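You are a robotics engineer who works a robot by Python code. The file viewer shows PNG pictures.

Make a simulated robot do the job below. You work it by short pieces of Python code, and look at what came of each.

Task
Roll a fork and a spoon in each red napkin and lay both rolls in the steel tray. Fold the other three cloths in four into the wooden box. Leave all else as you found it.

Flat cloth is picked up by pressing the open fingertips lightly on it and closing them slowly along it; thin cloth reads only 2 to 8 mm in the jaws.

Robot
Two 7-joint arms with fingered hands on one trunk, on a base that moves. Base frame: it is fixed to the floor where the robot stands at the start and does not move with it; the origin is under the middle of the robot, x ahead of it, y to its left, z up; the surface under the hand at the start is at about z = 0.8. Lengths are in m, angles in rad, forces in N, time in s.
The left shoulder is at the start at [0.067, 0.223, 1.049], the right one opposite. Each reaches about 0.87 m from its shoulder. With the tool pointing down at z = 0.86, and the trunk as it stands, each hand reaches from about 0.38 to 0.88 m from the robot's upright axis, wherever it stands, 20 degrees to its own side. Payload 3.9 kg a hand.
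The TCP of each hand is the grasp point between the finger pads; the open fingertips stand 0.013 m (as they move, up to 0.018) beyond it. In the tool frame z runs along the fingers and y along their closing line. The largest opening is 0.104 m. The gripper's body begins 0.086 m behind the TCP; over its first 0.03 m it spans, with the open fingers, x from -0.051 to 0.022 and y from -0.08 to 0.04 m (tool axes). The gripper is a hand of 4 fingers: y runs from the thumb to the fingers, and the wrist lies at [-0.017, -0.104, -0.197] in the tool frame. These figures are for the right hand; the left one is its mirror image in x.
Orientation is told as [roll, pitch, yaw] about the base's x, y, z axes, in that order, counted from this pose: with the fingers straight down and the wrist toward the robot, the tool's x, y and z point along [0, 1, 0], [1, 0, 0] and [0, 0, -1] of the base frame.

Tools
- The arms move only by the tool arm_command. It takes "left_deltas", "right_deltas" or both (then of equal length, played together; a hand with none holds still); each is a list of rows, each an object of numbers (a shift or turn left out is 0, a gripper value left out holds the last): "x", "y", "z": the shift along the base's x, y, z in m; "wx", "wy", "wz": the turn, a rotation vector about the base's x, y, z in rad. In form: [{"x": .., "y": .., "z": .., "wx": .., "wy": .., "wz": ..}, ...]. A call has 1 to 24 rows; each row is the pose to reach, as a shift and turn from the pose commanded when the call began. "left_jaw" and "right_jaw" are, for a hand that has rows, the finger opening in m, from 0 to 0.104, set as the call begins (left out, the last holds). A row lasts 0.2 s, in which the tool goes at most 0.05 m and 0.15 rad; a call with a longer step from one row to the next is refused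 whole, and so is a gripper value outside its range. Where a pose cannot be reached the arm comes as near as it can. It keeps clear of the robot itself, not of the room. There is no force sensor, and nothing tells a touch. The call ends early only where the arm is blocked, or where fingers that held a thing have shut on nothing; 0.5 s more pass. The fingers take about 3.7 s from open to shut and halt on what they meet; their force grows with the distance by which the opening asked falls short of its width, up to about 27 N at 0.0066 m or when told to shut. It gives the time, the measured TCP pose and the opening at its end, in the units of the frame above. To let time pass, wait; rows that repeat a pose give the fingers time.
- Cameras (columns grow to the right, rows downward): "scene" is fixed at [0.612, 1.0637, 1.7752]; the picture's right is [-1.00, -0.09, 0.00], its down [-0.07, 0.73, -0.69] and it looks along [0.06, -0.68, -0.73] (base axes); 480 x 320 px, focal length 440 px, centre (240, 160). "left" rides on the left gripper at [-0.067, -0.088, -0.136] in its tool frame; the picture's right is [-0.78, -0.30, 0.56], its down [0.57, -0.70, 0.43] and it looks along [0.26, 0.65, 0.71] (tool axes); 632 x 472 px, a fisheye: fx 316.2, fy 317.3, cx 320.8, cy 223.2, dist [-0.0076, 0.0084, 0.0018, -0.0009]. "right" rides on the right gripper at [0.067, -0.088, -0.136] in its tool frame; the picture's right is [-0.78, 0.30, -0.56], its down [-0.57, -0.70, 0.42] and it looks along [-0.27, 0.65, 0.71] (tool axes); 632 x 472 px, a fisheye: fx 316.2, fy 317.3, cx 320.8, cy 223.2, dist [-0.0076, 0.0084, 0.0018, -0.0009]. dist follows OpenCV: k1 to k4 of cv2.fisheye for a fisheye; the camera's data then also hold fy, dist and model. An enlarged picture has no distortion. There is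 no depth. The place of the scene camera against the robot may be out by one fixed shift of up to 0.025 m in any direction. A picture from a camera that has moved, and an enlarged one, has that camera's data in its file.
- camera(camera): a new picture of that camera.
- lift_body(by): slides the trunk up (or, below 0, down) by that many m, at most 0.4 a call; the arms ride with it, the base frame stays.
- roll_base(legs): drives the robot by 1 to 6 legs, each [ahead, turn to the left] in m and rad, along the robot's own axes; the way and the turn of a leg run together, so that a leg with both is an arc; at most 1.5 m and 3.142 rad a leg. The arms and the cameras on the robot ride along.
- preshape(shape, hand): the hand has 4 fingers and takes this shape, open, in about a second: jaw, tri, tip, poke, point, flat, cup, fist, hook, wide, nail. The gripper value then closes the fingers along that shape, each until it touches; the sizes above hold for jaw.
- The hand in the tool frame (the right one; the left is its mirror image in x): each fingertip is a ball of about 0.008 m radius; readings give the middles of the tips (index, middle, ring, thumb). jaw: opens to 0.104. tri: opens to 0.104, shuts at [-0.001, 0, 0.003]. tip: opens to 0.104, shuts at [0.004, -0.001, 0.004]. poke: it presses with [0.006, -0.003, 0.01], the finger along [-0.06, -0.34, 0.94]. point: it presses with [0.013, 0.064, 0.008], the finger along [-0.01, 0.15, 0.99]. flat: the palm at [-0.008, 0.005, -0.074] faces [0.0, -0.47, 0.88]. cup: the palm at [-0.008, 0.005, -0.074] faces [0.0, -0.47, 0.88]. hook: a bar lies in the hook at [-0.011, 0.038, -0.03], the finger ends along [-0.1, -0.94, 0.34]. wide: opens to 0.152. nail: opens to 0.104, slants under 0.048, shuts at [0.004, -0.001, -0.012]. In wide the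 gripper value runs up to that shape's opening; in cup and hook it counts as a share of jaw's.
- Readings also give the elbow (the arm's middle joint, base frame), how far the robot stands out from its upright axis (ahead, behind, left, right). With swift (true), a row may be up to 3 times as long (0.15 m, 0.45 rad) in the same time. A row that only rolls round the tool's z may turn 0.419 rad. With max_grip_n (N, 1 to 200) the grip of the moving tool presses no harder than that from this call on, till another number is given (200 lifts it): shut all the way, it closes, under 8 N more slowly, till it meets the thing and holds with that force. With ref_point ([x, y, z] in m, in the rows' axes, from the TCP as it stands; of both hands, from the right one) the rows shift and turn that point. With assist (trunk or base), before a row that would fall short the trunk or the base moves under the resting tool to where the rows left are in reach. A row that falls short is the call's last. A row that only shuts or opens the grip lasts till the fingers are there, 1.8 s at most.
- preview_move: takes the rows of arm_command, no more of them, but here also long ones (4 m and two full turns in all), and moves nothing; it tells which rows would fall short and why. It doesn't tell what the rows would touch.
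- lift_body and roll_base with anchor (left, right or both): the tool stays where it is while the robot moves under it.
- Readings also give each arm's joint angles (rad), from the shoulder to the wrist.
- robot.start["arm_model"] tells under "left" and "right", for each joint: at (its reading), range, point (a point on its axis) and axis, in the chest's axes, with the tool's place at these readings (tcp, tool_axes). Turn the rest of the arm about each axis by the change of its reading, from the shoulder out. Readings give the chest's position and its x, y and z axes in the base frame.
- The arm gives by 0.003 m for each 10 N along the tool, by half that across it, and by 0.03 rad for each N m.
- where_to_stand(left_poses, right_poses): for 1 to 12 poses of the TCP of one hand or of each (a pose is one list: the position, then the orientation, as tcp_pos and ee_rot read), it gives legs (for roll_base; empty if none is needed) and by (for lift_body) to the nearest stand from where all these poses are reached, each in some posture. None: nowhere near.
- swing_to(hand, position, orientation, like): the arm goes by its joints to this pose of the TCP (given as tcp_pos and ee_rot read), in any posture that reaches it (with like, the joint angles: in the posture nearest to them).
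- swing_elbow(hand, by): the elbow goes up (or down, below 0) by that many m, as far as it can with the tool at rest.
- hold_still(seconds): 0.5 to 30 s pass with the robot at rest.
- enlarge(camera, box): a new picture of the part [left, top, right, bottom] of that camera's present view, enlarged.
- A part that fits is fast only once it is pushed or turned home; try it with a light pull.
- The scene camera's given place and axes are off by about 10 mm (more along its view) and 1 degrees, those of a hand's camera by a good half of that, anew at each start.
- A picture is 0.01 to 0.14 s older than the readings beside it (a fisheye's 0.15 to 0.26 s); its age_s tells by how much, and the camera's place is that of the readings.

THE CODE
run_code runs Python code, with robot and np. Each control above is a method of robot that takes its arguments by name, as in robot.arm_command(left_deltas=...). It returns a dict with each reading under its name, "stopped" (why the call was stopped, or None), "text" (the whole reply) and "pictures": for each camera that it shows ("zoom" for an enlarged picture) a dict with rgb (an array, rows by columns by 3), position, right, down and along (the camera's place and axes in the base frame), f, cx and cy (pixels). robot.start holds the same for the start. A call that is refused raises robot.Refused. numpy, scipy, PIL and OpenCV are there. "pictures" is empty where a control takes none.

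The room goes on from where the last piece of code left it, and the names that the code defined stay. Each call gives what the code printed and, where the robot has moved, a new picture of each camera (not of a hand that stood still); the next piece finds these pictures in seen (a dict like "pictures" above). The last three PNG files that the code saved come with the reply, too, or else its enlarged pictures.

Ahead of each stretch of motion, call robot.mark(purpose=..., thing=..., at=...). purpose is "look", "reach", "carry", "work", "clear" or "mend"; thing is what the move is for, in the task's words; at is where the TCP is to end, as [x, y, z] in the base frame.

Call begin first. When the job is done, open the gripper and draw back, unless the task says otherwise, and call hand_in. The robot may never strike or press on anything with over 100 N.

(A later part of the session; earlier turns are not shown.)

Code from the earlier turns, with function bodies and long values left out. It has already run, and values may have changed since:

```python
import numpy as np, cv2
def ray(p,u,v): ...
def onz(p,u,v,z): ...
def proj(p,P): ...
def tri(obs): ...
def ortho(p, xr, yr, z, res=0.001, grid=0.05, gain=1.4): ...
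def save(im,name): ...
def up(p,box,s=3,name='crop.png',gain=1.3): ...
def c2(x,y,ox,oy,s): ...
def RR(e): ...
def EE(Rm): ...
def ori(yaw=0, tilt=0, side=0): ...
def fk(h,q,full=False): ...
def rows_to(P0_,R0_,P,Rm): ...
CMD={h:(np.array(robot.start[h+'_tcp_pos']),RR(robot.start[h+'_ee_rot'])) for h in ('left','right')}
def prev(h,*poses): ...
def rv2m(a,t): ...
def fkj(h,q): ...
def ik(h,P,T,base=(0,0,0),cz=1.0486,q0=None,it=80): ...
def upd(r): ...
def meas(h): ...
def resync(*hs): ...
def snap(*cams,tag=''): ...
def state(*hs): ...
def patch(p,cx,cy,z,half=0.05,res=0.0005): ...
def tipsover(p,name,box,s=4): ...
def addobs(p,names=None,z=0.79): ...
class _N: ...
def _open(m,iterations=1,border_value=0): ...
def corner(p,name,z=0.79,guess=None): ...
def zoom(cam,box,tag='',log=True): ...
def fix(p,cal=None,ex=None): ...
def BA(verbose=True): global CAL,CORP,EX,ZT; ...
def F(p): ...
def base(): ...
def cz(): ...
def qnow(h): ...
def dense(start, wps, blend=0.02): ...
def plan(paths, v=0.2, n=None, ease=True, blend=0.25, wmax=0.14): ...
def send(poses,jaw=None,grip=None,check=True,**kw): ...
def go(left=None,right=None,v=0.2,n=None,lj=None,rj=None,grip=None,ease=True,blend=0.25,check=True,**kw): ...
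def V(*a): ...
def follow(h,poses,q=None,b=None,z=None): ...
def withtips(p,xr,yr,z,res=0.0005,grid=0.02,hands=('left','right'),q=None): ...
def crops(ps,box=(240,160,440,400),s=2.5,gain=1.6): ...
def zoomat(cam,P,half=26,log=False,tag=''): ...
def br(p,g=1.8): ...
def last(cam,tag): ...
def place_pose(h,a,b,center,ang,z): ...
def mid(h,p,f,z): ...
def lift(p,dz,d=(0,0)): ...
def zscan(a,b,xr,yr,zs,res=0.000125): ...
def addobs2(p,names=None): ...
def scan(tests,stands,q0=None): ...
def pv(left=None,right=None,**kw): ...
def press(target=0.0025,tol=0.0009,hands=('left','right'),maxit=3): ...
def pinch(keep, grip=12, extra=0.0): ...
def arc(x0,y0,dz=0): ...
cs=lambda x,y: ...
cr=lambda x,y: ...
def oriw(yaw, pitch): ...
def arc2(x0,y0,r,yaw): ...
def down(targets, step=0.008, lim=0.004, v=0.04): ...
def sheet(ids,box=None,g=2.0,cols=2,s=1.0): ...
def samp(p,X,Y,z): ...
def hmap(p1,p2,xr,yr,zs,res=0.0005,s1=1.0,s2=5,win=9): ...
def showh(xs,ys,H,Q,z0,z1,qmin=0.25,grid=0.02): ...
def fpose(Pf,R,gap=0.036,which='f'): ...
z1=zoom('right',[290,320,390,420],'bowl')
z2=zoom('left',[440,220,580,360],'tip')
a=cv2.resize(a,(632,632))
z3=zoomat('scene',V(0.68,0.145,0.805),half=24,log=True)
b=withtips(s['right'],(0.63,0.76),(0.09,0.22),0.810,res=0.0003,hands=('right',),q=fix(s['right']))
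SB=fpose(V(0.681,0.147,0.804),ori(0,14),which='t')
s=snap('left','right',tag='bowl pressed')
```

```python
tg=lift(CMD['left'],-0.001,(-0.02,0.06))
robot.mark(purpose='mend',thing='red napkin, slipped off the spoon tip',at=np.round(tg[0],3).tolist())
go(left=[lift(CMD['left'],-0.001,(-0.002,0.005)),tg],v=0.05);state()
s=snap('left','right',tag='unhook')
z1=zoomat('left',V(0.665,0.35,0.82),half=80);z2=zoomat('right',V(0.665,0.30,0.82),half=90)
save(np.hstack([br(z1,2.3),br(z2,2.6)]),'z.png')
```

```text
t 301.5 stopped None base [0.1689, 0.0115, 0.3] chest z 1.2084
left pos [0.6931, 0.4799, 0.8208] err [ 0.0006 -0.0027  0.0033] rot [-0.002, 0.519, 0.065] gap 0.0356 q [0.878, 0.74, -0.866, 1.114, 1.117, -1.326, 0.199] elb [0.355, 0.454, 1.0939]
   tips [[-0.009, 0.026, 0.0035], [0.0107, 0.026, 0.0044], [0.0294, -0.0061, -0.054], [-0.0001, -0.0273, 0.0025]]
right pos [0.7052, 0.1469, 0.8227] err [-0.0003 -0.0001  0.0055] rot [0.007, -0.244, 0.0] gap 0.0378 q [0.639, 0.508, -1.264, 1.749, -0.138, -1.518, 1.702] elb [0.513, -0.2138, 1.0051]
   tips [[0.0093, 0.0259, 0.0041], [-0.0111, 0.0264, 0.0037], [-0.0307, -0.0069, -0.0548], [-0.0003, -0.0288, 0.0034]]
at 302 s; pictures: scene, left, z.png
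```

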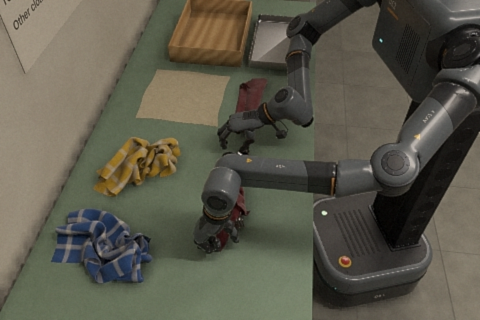

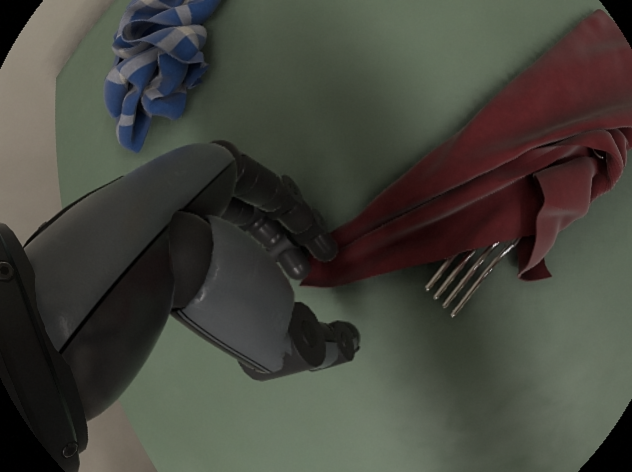

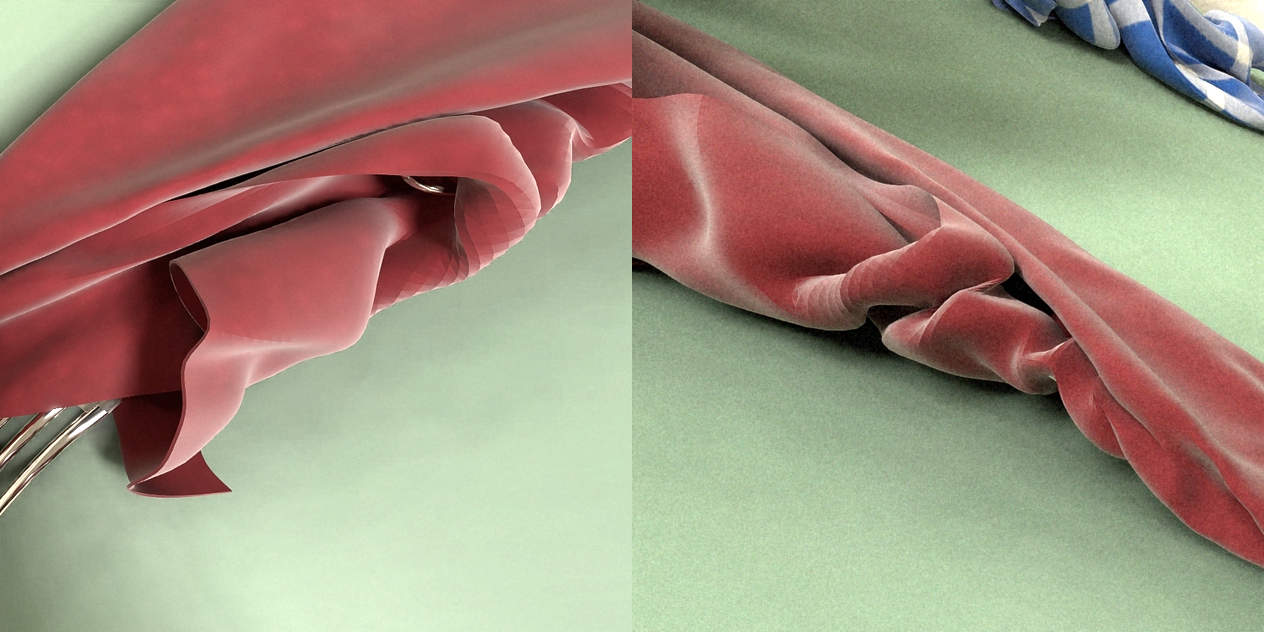

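```python
save(cv2.resize(br(s['right'],2.4),None,fx=2,fy=2,interpolation=cv2.INTER_CUBIC),'r.png')
z1=zoom('left',[570,125,632,187]);z2=zoom('right',[240,265,350,375])
save(np.hstack([br(z1,3.0),br(z2,2.8)]),'z.png')
```

```text
at 302 s; pictures: r.png, z.png
```

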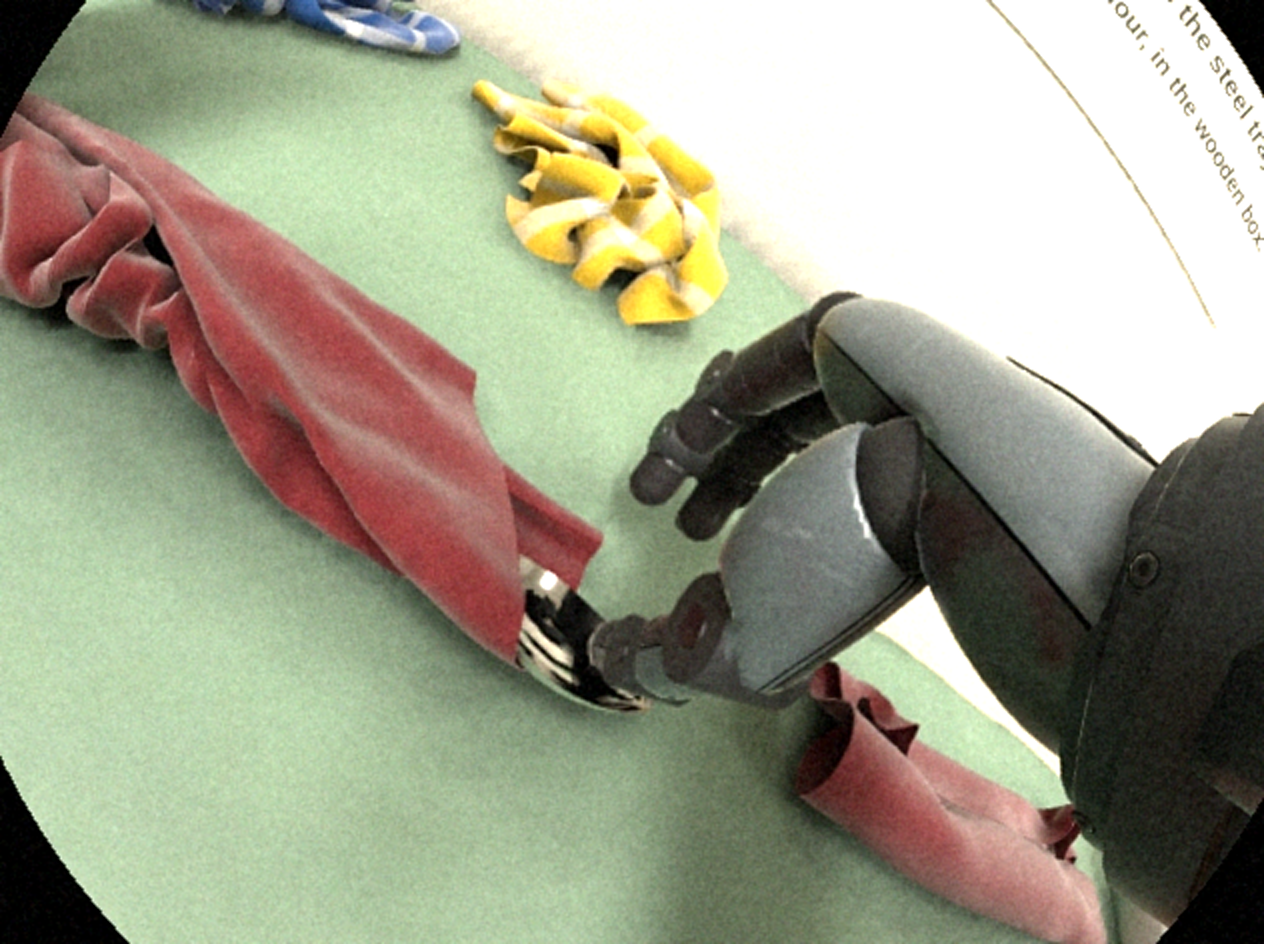

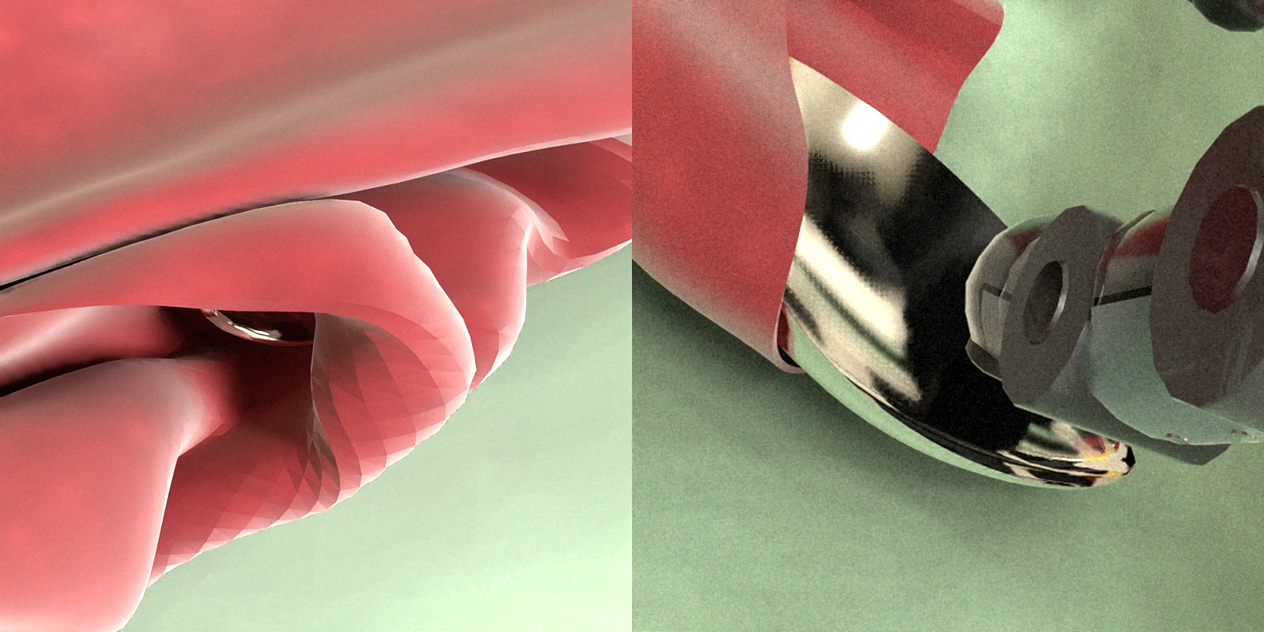

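```python
tg=lift(CMD['left'],0,(0.0,0.04))
robot.mark(purpose='mend',thing='red napkin, slipped off the spoon tip',at=np.round(tg[0],3).tolist())
go(left=tg,v=0.05);state()
s=snap('left','right',tag='unhook2')
save(np.hstack([br(s['left'],2.0),br(s['right'],2.4)]),'r.png')
z1=zoomat('left',V(0.665,0.37,0.82),half=80);z2=zoomat('right',V(0.665,0.32,0.82),half=90)
save(np.hstack([br(z1,2.3),br(z2,2.6)]),'z.png')
```

```text
t 303.7 stopped None base [0.1689, 0.0115, 0.302] chest z 1.2084
left pos [0.6926, 0.5208, 0.8209] err [ 0.0001 -0.0018  0.0034] rot [-0.002, 0.519, 0.066] gap 0.0356 q [0.915, 0.728, -0.852, 0.958, 1.15, -1.304, 0.07] elb [0.3629, 0.4509, 1.1022]
   tips [[-0.009, 0.026, 0.0035], [0.0107, 0.026, 0.0044], [0.0294, -0.0061, -0.054], [-0.0001, -0.0273, 0.0025]]
right pos [0.7053, 0.1471, 0.8211] err [-0.0002  0.0001  0.0039] rot [0.006, -0.246, 0.0] gap 0.038 q [0.637, 0.506, -1.267, 1.745, -0.14, -1.517, 1.703] elb [0.513, -0.2138, 1.0051]
   tips [[0.0093, 0.0259, 0.0041], [-0.0111, 0.0264, 0.0037], [-0.0307, -0.0069, -0.0548], [0.0005, -0.027, 0.0034]]
at 304 s; pictures: scene, left, r.png, z.png
```

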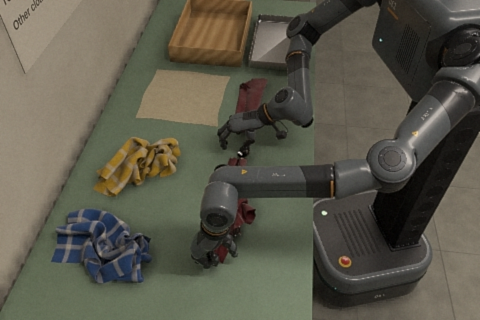

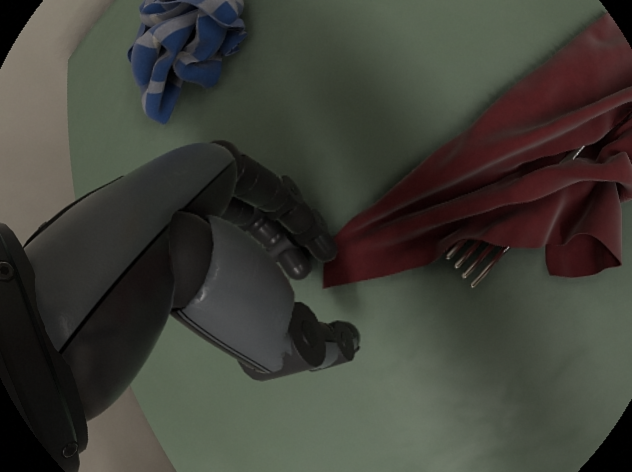

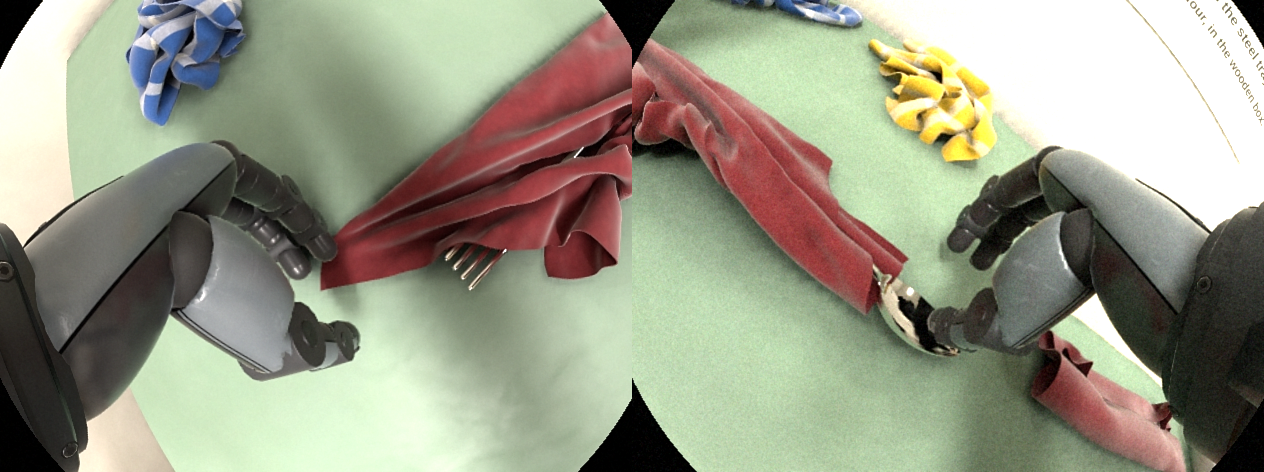

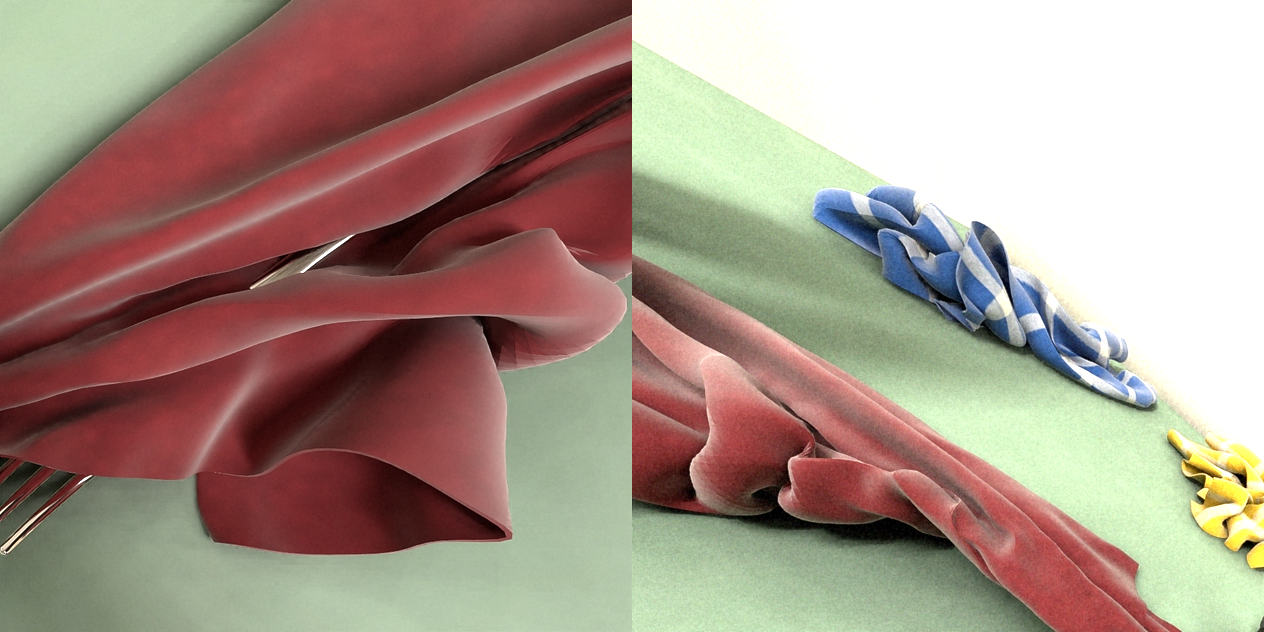

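```python
a=withtips(s['left'],(0.58,0.80),(0.10,0.58),0.805,res=0.0005,q=fix(s['left']))
b=withtips(s['right'],(0.58,0.80),(0.10,0.58),0.805,res=0.0005,q=fix(s['right']))
save(np.clip(np.vstack([a,b])*1.6,0,255).astype(np.uint8),'w.png')
z2=zoom('right',[150,130,290,290],'corner');z1=zoom('left',[290,190,430,330],'corner')
save(np.hstack([br(z1,2.4),cv2.resize(br(z2,2.8),(632,632))]),'z.png')
```

```text
at 304 s; pictures: w.png, z.png
```

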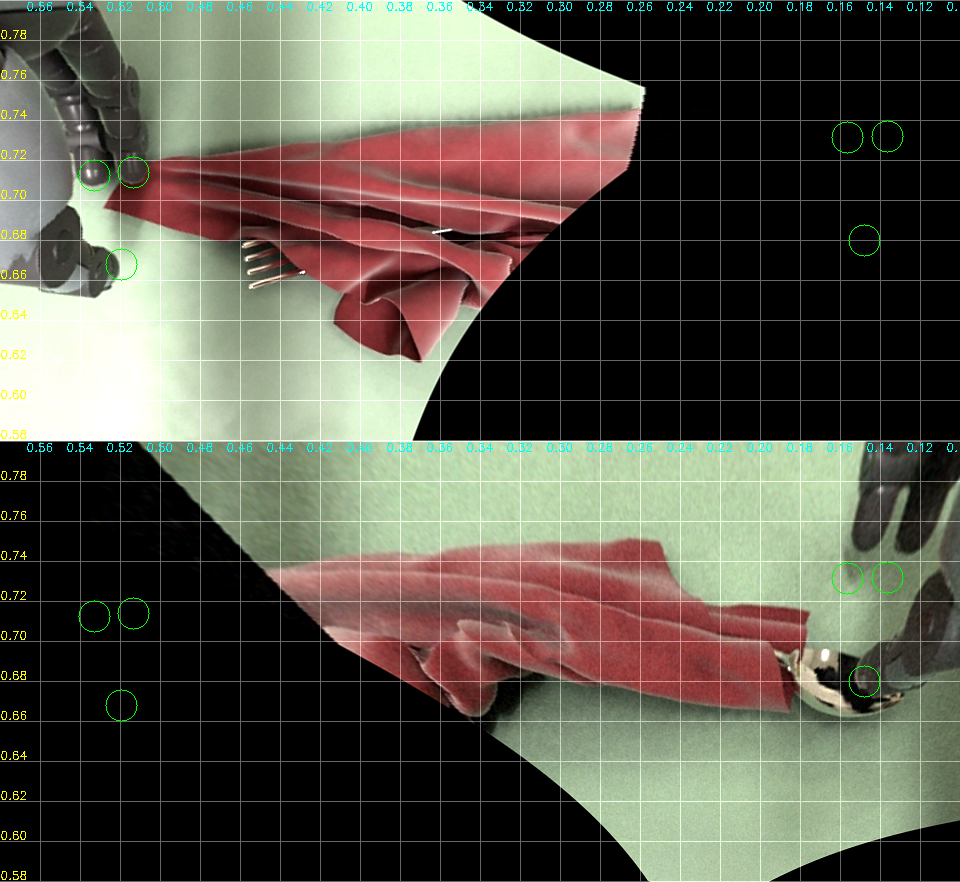

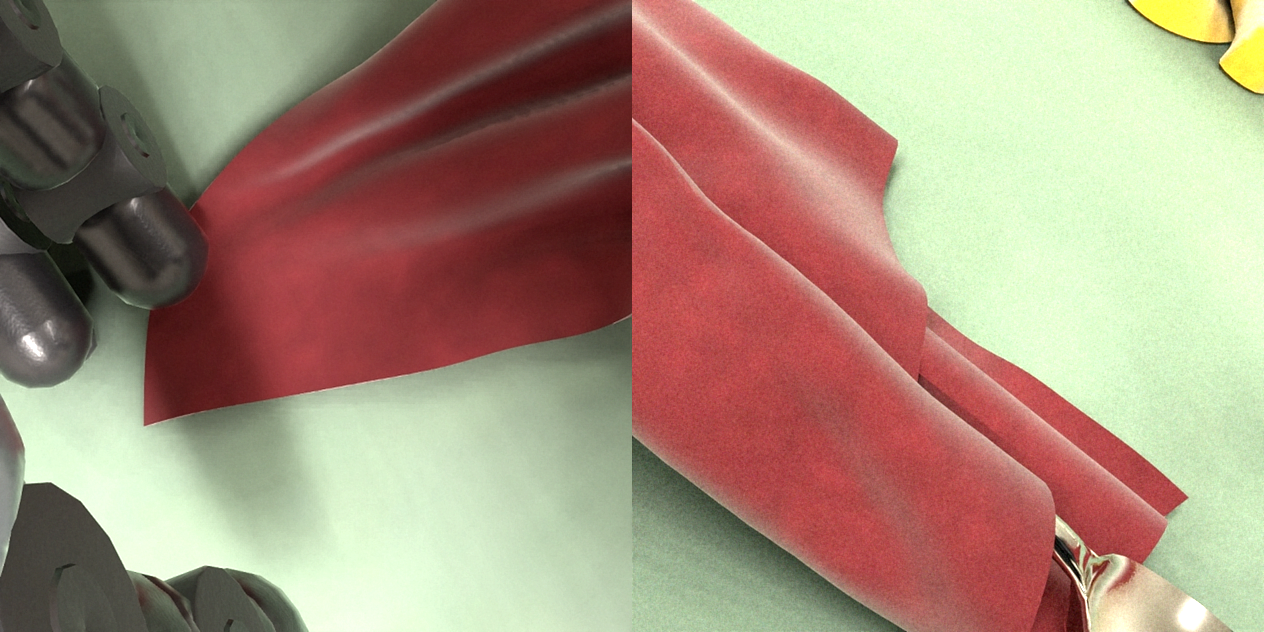

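```python
P0,Rr=CMD['right']
pth=[(P0+V(-0.008,-0.03,0.0012),Rr),(P0+V(-0.05,-0.075,0.0012),Rr)]
follow('right',pth+[(P0+V(-0.09,-0.17,0.0012),Rr)])
robot.mark(purpose='mend',thing='spoon, slid out of the red napkin',at=np.round(pth[-1][0],3).tolist())
go(right=pth,v=0.05);state()
s=snap('left','right',tag='spoon out1')
save(np.hstack([br(s['left'],2.0),br(s['right'],2.4)]),'r.png')
```

```text
right [0.698 0.117 0.818] e0.000 m0.55 [ 0.34  0.41 -1.02  1.78 -0.38 -1.46  1.46] elb [ 0.44 -0.23  0.96]
right [0.656 0.072 0.818] e0.000 m0.58 [ 0.    0.32 -0.85  1.94 -0.62 -1.37  1.25] elb [ 0.34 -0.24  0.93]
right [ 0.616 -0.023  0.818] e0.000 m0.32 [-0.33  0.49 -0.73  2.19 -0.68 -1.22  1.2 ] elb [ 0.26 -0.31  0.95]
t 306.7 stopped None base [0.1689, 0.0115, 0.3] chest z 1.208
left pos [0.6934, 0.5217, 0.8201] err [ 0.0009 -0.0009  0.0026] rot [0.0, 0.52, 0.068] gap 0.036 q [0.918, 0.726, -0.853, 0.953, 1.148, -1.304, 0.07] elb [0.3639, 0.4499, 1.102]
   tips [[-0.009, 0.026, 0.0035], [0.0107, 0.026, 0.0044], [0.0294, -0.0061, -0.054], [-0.0001, -0.0273, 0.0025]]
right pos [0.6556, 0.0719, 0.8212] err [ 0.0001 -0.0001  0.0028] rot [0.006, -0.248, 0.0] gap 0.0364 q [0.483, 0.737, -1.302, 2.042, -0.241, -1.562, 1.751] elb [0.4869, -0.2909, 1.0099]
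   tips [[0.0093, 0.0259, 0.0041], [-0.0111, 0.0264, 0.0037], [-0.0307, -0.0069, -0.0548], [-0.0002, -0.0261, 0.0038]]
at 307 s; pictures: scene, right, r.png
```

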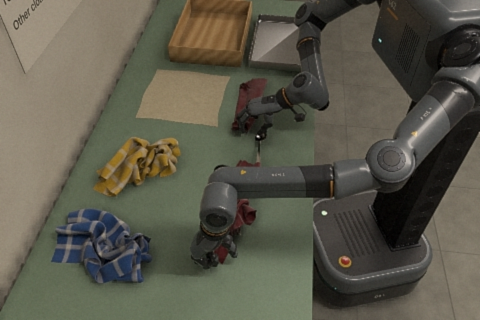

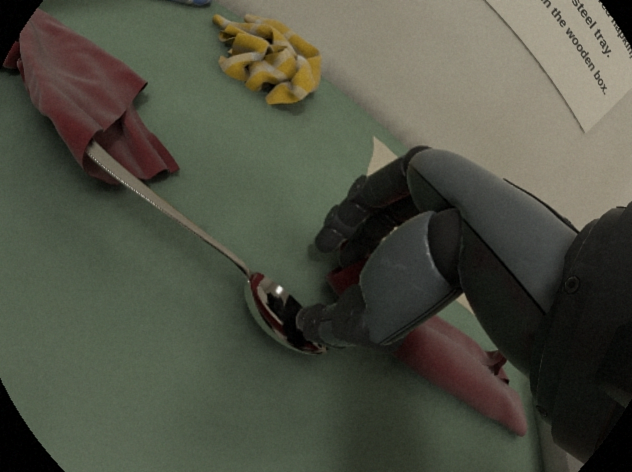

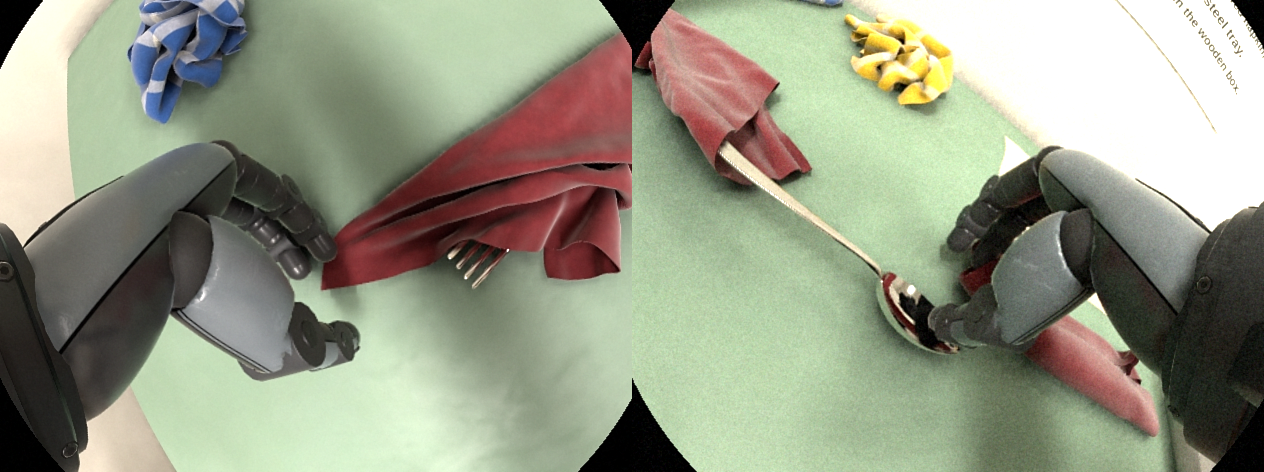

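```python
TR=fpose(V(0.737,0.272,0.8055),ori(0,-22))
robot.mark(purpose='reach',thing='corner of the red napkin',at=np.round(TR[0],3).tolist())
go(right=[lift(CMD['right'],0.012),lift(CMD['right'],0.045,(0.01,0.02)),lift(TR,0.045,(-0.005,-0.03)),lift(TR,0.03)],v=[0.03,0.12,0.18,0.12]);state('right')
s=snap(tag='pre corner A2')
a=withtips(s['right'],(0.60,0.92),(0.16,0.42),0.802,res=0.0005,q=fix(s['right']))
b=withtips(s['scene'],(0.60,0.92),(0.04,0.42),0.802,res=0.0005,q=fix(s['scene']))
save(np.clip(np.hstack([a*1.5,b*1.2]),0,255).astype(np.uint8),'w.png')
```

```text
t 309.5 stopped None base [0.1689, 0.0115, 0.3] chest z 1.2087
right pos [0.7139, 0.2708, 0.8491] err [-0.0005 -0.0012  0.0002] rot [0.003, 0.384, 0.0] gap 0.0368 q [1.028, 0.122, -1.028, 1.148, 0.681, -1.525, 1.386] elb [0.5451, -0.0649, 1.07]
   tips [[0.0093, 0.0259, 0.0041], [-0.0111, 0.0264, 0.0037], [-0.0307, -0.0069, -0.0548], [-0.0003, -0.027, 0.0031]]
at 310 s; pictures: scene, right, w.png
```

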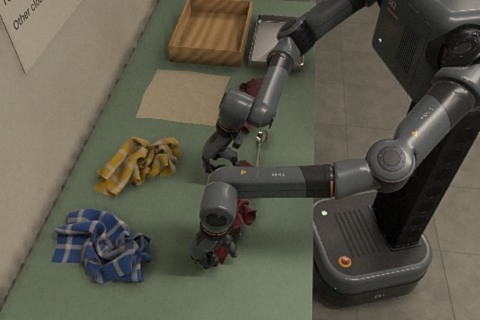

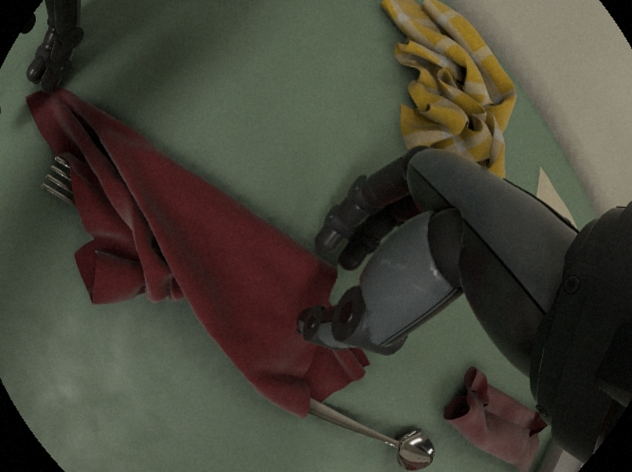

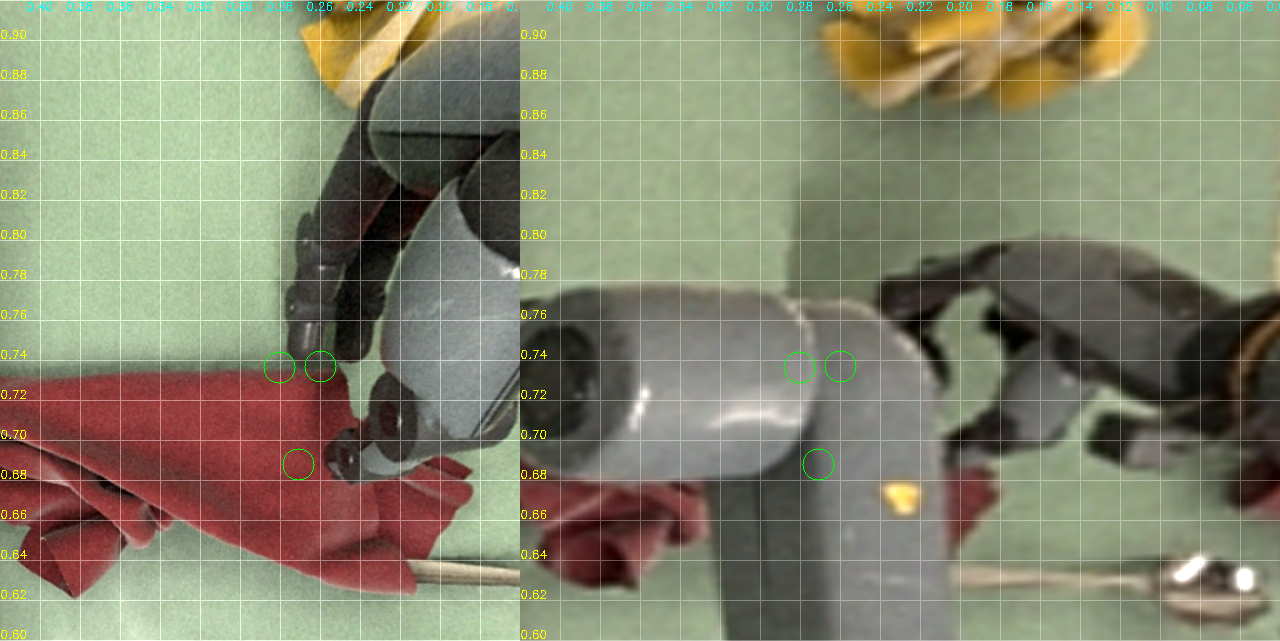

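```python
TR=fpose(V(0.728,0.272,0.8055),ori(0,-22))
down({'right':TR},step=0.016,lim=0.003,v=0.07); press(0.002,hands=('right',))
robot.mark(purpose='work',thing='loose edge of the red napkin, drawn out',at=np.round(TR[0]+V(0.07,0,0),3).tolist())
go(left=lift(CMD['left'],0.001,(0.085,0.0)),right=lift(CMD['right'],0,(0.07,0.0)),v=0.07);state()
s=snap('left','right',tag='tail out A3')
a=withtips(s['left'],(0.60,0.84),(0.18,0.58),0.802,res=0.0005,q=fix(s['left']))
b=withtips(s['right'],(0.60,0.84),(0.18,0.58),0.802,res=0.0005,q=fix(s['right']))
save(np.clip(np.vstack([a,b])*1.6,0,255).astype(np.uint8),'w.png')
```

```text
press {'right': (np.float64(0.8204), np.float64(0.0015))}
PREVIEW: left hand would fall short: row 4, 5, 6, 7, 8 (row 4: the arm is stretched; short by 0.006 m and 0.0 rad; no clear posture reaches the last pose from here; it does with the base 0.1 m ahead and 0.0 to the left; it does with the tool turned by [0.349, -0.349, -0.192] rad about the base axes; with assist the robot looks for a place from which the rows are in reach)
left fingertips at the last pose, as now bent (base frame): [[0.799, 0.514, 0.802], [0.797, 0.534, 0.802], [0.796, 0.553, 0.869], [0.753, 0.52, 0.83]]
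right fingertips at the last pose, as now bent (base frame): [[0.797, 0.28, 0.805], [0.797, 0.26, 0.805], [0.789, 0.241, 0.871], [0.749, 0.271, 0.826]]
Traceback (most recent call last):
  File "code133", line 4, in <module>
    go(left=lift(CMD['left'],0.001,(0.085,0.0)),right=lift(CMD['right'],0,(0.07,0.0)),v=0.07);state()
    ~~^^^^^^^^^^^^^^^^^^^^^^^^^^^^^^^^^^^^^^^^^^^^^^^^^^^^^^^^^^^^^^^^^^^^^^^^^^^^^^^^^^^^^^^
  File "code16", line 46, in go
    return send(plan(paths,v,n,ease,blend),jaw,grip,check,**kw)
  File "code16", line 32, in send
    if 'short' in t: print('PREVIEW:',t); raise RuntimeError('out of reach')
                                          ^^^^^^^^^^^^^^^^^^^^^^^^^^^^^^^^^^
RuntimeError: out of reach
at 311 s; pictures: scene, right
```

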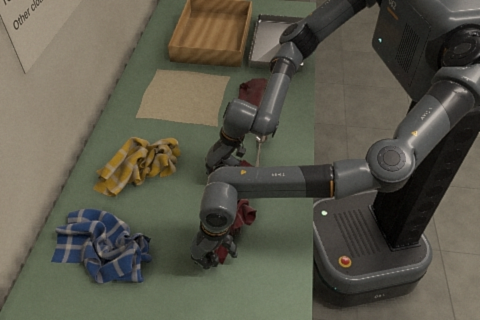

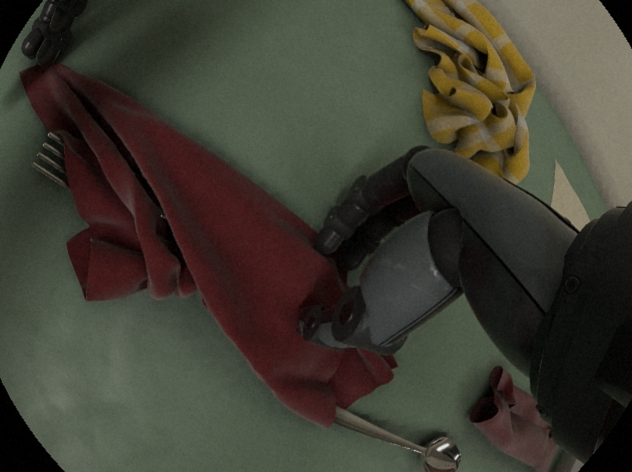

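```python
ti=V(-0.009,0.026,0.0035)
Pi=CMD['left'][0]+CMD['left'][1]@ti; print(Pi)
def ipose(P,R): return (P-R@ti,R)
pl=[ipose(Pi+V(0.04,-0.002,0.001),ori(14,-18)),ipose(Pi+V(0.08,-0.005,0.001),ori(24,-10))]
pr=[lift(CMD['right'],0,(0.035,0)),lift(CMD['right'],0,(0.07,0))]
follow('left',pl)
go(left=pl,right=pr,v=0.07);state()
s=snap('left','right',tag='tail out A3')
a=withtips(s['left'],(0.60,0.84),(0.18,0.58),0.802,res=0.0005,q=fix(s['left']))
b=withtips(s['right'],(0.60,0.84),(0.18,0.58),0.802,res=0.0005,q=fix(s['right']))
save(np.clip(np.vstack([a,b])*1.6,0,255).astype(np.uint8),'w.png')
```

```text
[0.7139 0.515  0.8014]
left [0.729 0.516 0.814] e0.000 m0.92 [ 0.86  0.77 -0.89  1.07  1.05 -1.09  0.35] elb [0.35 0.46 1.1 ]
left [0.767 0.508 0.81 ] e0.000 m1.00 [ 0.87  0.71 -0.92  1.04  0.87 -0.97  0.64] elb [0.36 0.44 1.09]
t 313.0 stopped None base [0.1689, 0.0115, 0.3] chest z 1.2085
left pos [0.7671, 0.5076, 0.813] err [-0.0003 -0.0005  0.0026] rot [-0.002, 0.167, 0.414] gap 0.0352 q [0.829, 0.682, -0.836, 1.052, 0.806, -1.0, 0.611] elb [0.3542, 0.4431, 1.0772]
   tips [[-0.0097, 0.0269, 0.0041], [0.0107, 0.026, 0.0044], [0.0294, -0.0061, -0.054], [-0.0001, -0.0273, 0.0025]]
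right pos [0.776, 0.2718, 0.8213] err [ 0.0006 -0.0002  0.0024] rot [0.005, 0.377, 0.002] gap 0.0352 q [1.168, -0.026, -1.035, 0.649, 0.764, -1.288, 1.192] elb [0.533, -0.014, 1.1001]
   tips [[0.0091, 0.0248, 0.0042], [-0.0111, 0.026, 0.0039], [-0.0307, -0.0069, -0.0548], [-0.0003, -0.027, 0.0031]]
at 313 s; pictures: scene, right, left, w.png
```

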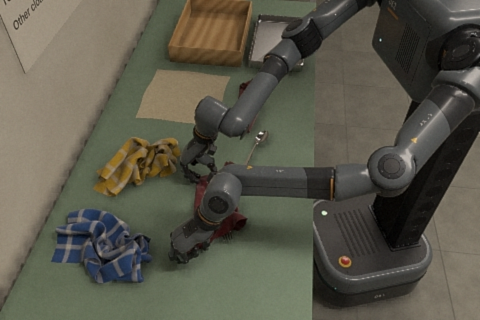

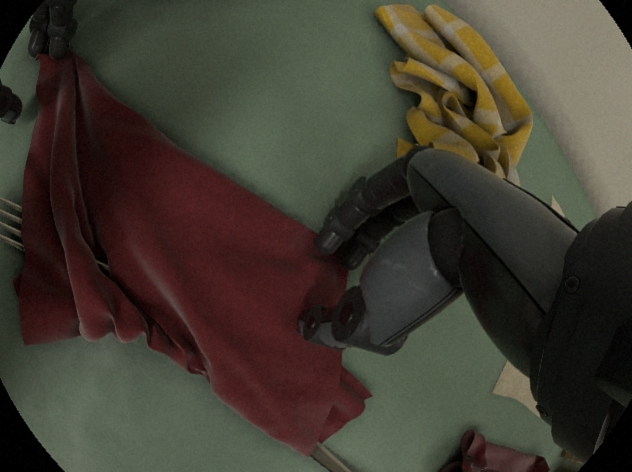

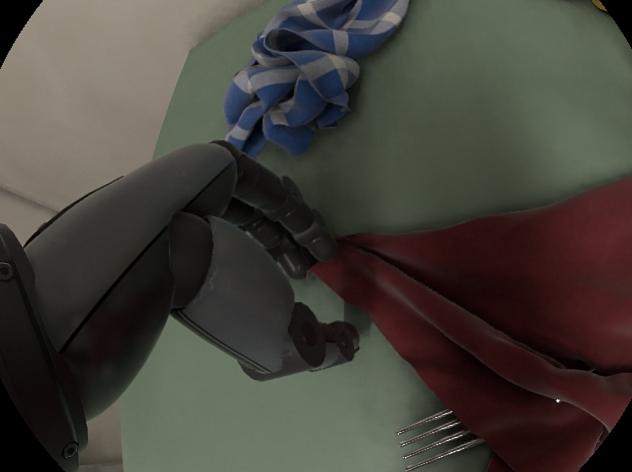

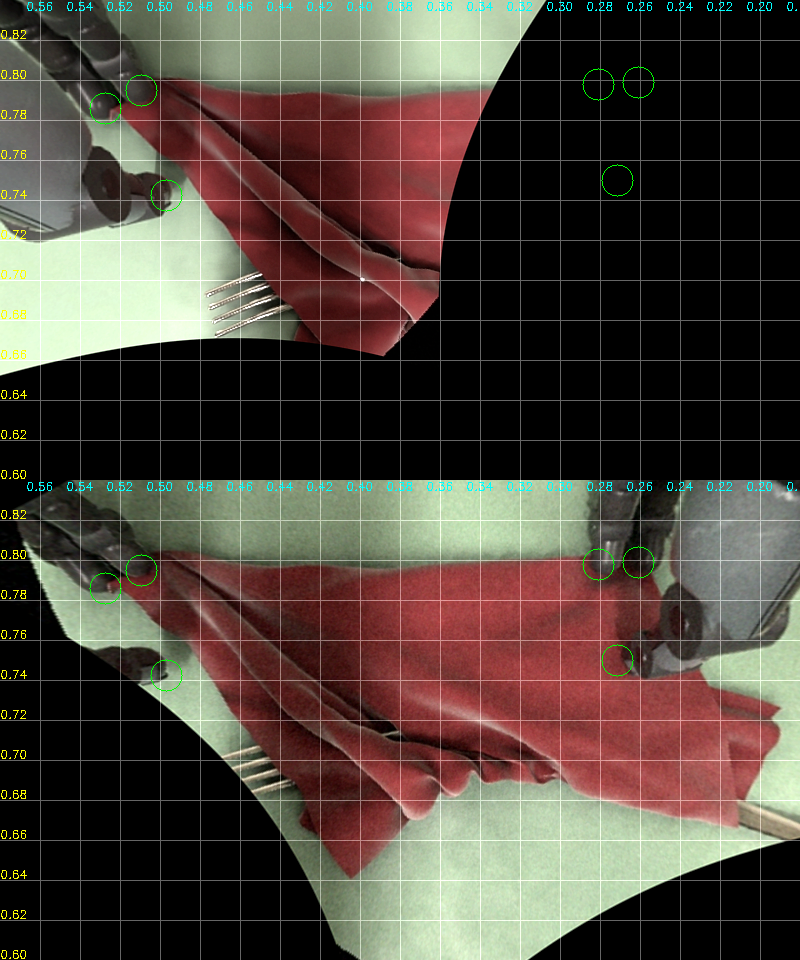

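```python
z1=zoom('right',[60,225,150,315],'forkneck');z2=zoom('left',[530,340,632,442],'forkneck');z3=zoom('right',[70,270,230,400],'gather')
save(np.hstack([br(z1,3.2),br(z2,3.0)]),'z.png');save(br(z3,3.0),'z3.png')
z4=zoomat('scene',V(0.68,0.36,0.805),half=36);save(cv2.resize(br(z4,2.2),None,fx=2,fy=2),'z4.png')
```

```text
at 313 s; pictures: z.png, z3.png, z4.png
```

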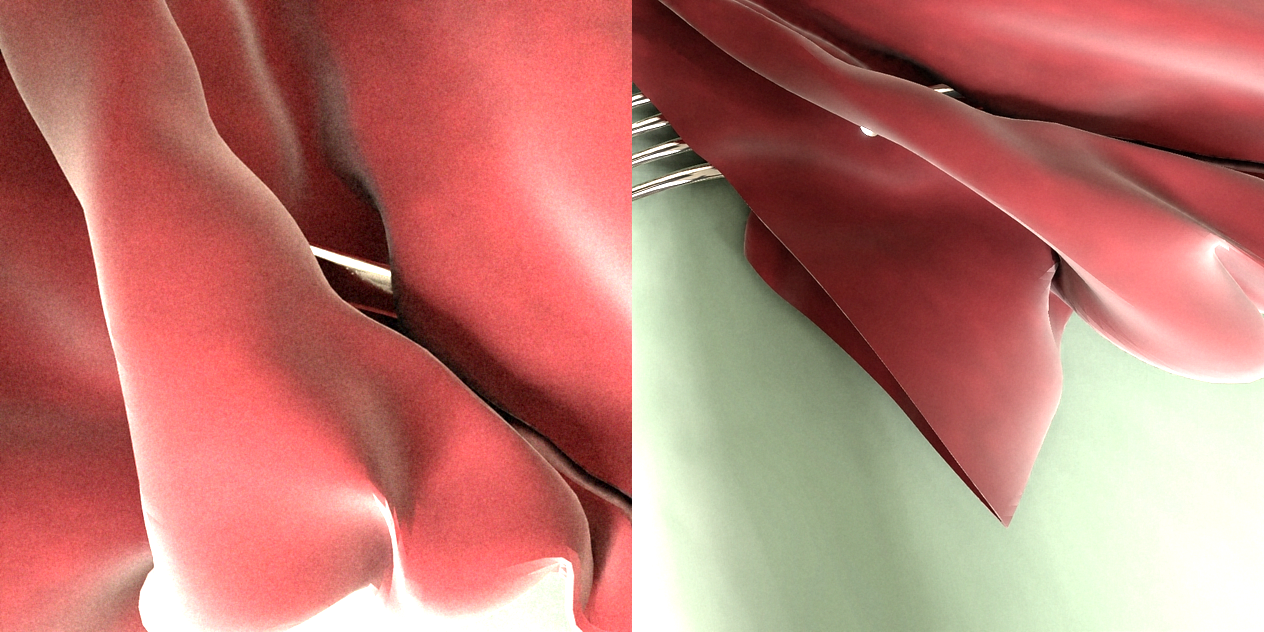

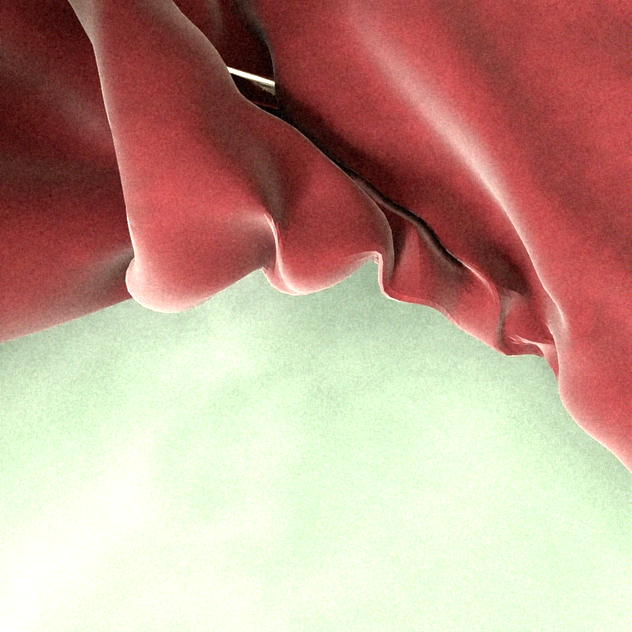

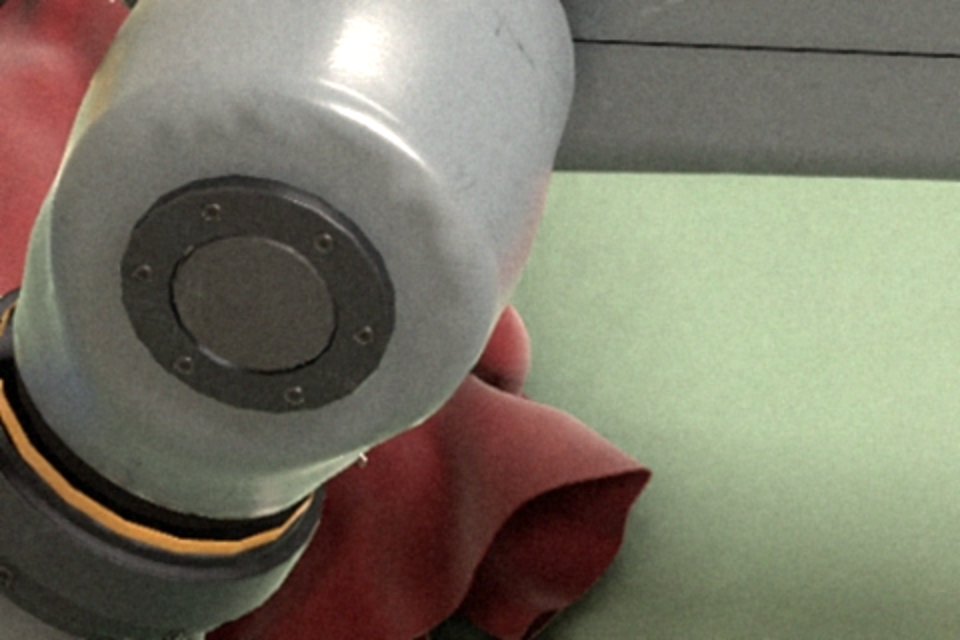

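```python
FB=fpose(V(0.691,0.456,0.802),ori(10,14),which='t')
follow('left',[lift(FB,0.03),FB,lift(FB,0,(-0.03,0.1)),lift(FB,0,(-0.04,0.23))])
robot.mark(purpose='mend',thing='fork caught in the red napkin',at=np.round(FB[0],3).tolist())
go(left=[lift(CMD['left'],0.02),lift(FB,0.03)],v=0.12)
s=snap('left',tag='over tines');state('left')
b=withtips(s['left'],(0.63,0.76),(0.39,0.52),0.807,res=0.00025,hands=('left',),q=fix(s['left']))
save(np.clip(b*1.5,0,255).astype(np.uint8),'w.png')
```

```text
left [0.715 0.46  0.841] e0.000 m0.83 [ 0.38  0.94 -0.72  1.68  0.34 -0.66  0.84] elb [0.22 0.48 1.05]
left [0.715 0.46  0.811] e0.000 m0.91 [ 0.36  0.88 -0.73  1.6   0.28 -0.61  0.84] elb [0.22 0.47 1.03]
left [0.685 0.56  0.811] e0.000 m1.00 [ 0.37  1.07 -0.75  1.51  0.56 -0.41  0.69] elb [0.2  0.5  1.07]
left [0.675 0.69  0.811] e0.000 m1.06 [ 0.62  1.11 -0.87  1.1   1.59 -0.33 -0.26] elb [0.25 0.51 1.11]
t 314.7 stopped None base [0.1689, 0.0115, 0.3] chest z 1.2089
left pos [0.7148, 0.4598, 0.8417] err [-0.0003 -0.0005  0.0005] rot [0.002, -0.246, 0.171] gap 0.0352 q [0.379, 0.941, -0.726, 1.688, 0.325, -0.663, 0.855] elb [0.2211, 0.487, 1.0492]
   tips [[-0.0091, 0.0262, 0.0032], [0.0107, 0.026, 0.0044], [0.0294, -0.0061, -0.054], [-0.0001, -0.0273, 0.0025]]
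at 315 s; pictures: scene, left, w.png
```

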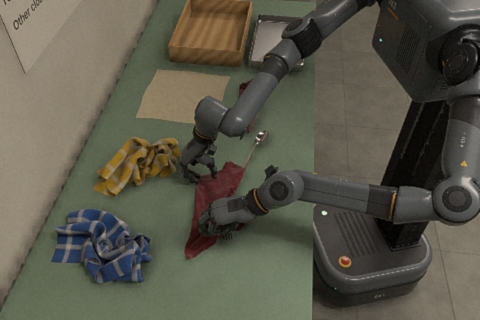

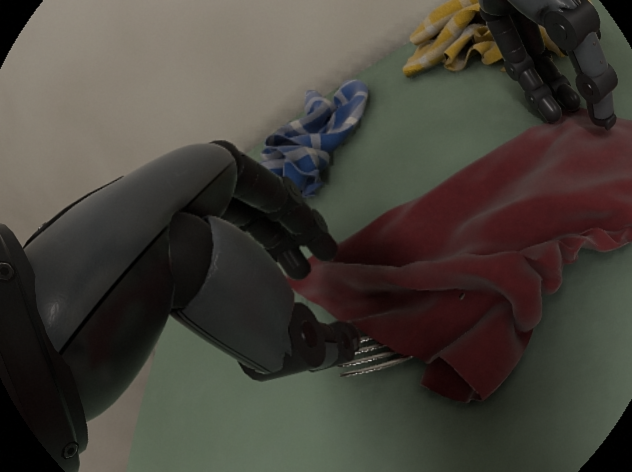

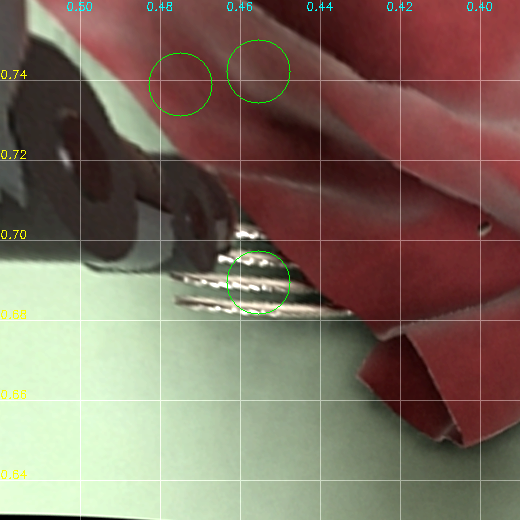

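```python
FB=fpose(V(0.692,0.457,0.802),ori(10,14),which='t')
down({'left':lift(FB,0.013)},step=0.017,lim=0.003,v=0.07)
down({'left':FB},step=0.005,lim=0.002,v=0.04);state('left')
zt=(CMD['left'][0]+CMD['left'][1]@V(0,-0.026,0.003))[2]
tg=fpose(V(0.667,0.56,zt),ori(10,9),which='t')
robot.mark(purpose='mend',thing='fork, slid out of the red napkin',at=np.round(tg[0],3).tolist())
go(left=tg,v=0.05);state()
s=snap('left','right',tag='fork out1')
save(np.hstack([br(s['left'],2.0),br(s['right'],2.4)]),'r.png')
```

```text
left contact at [0.7161 0.4603 0.8181] err 0.0039
t 317.6 stopped None base [0.1689, 0.0115, 0.302] chest z 1.209
left pos [0.7161, 0.4603, 0.8181] err [-0.     -0.001   0.0039] rot [0.002, -0.246, 0.171] gap 0.0364 q [0.372, 0.892, -0.737, 1.616, 0.29, -0.62, 0.848] elb [0.2241, 0.4781, 1.0371]
   tips [[-0.0091, 0.0262, 0.0032], [0.0107, 0.026, 0.0044], [0.0294, -0.0061, -0.054], [0.0006, -0.0273, 0.0027]]
t 320.5 stopped None base [0.1689, 0.0115, 0.3] chest z 1.2084
left pos [0.6923, 0.5639, 0.8127] err [ 0.0005 -0.0005  0.0007] rot [-0.002, -0.159, 0.178] gap 0.0358 q [0.49, 1.096, -0.85, 1.482, 0.731, -0.48, 0.616] elb [0.2251, 0.511, 1.092]
   tips [[-0.0091, 0.0262, 0.0032], [0.0107, 0.026, 0.0044], [0.0294, -0.0061, -0.054], [-0.0001, -0.027, 0.0029]]
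right pos [0.7769, 0.2715, 0.8213] err [ 0.0015 -0.0005  0.0024] rot [0.005, 0.373, 0.0] gap 0.0356 q [1.166, -0.024, -1.035, 0.656, 0.761, -1.29, 1.196] elb [0.5339, -0.0147, 1.0989]
   tips [[0.009, 0.025, 0.0038], [-0.0116, 0.0251, 0.0037], [-0.0307, -0.0069, -0.0548], [-0.0003, -0.027, 0.0031]]
at 320 s; pictures: scene, left, r.png
```

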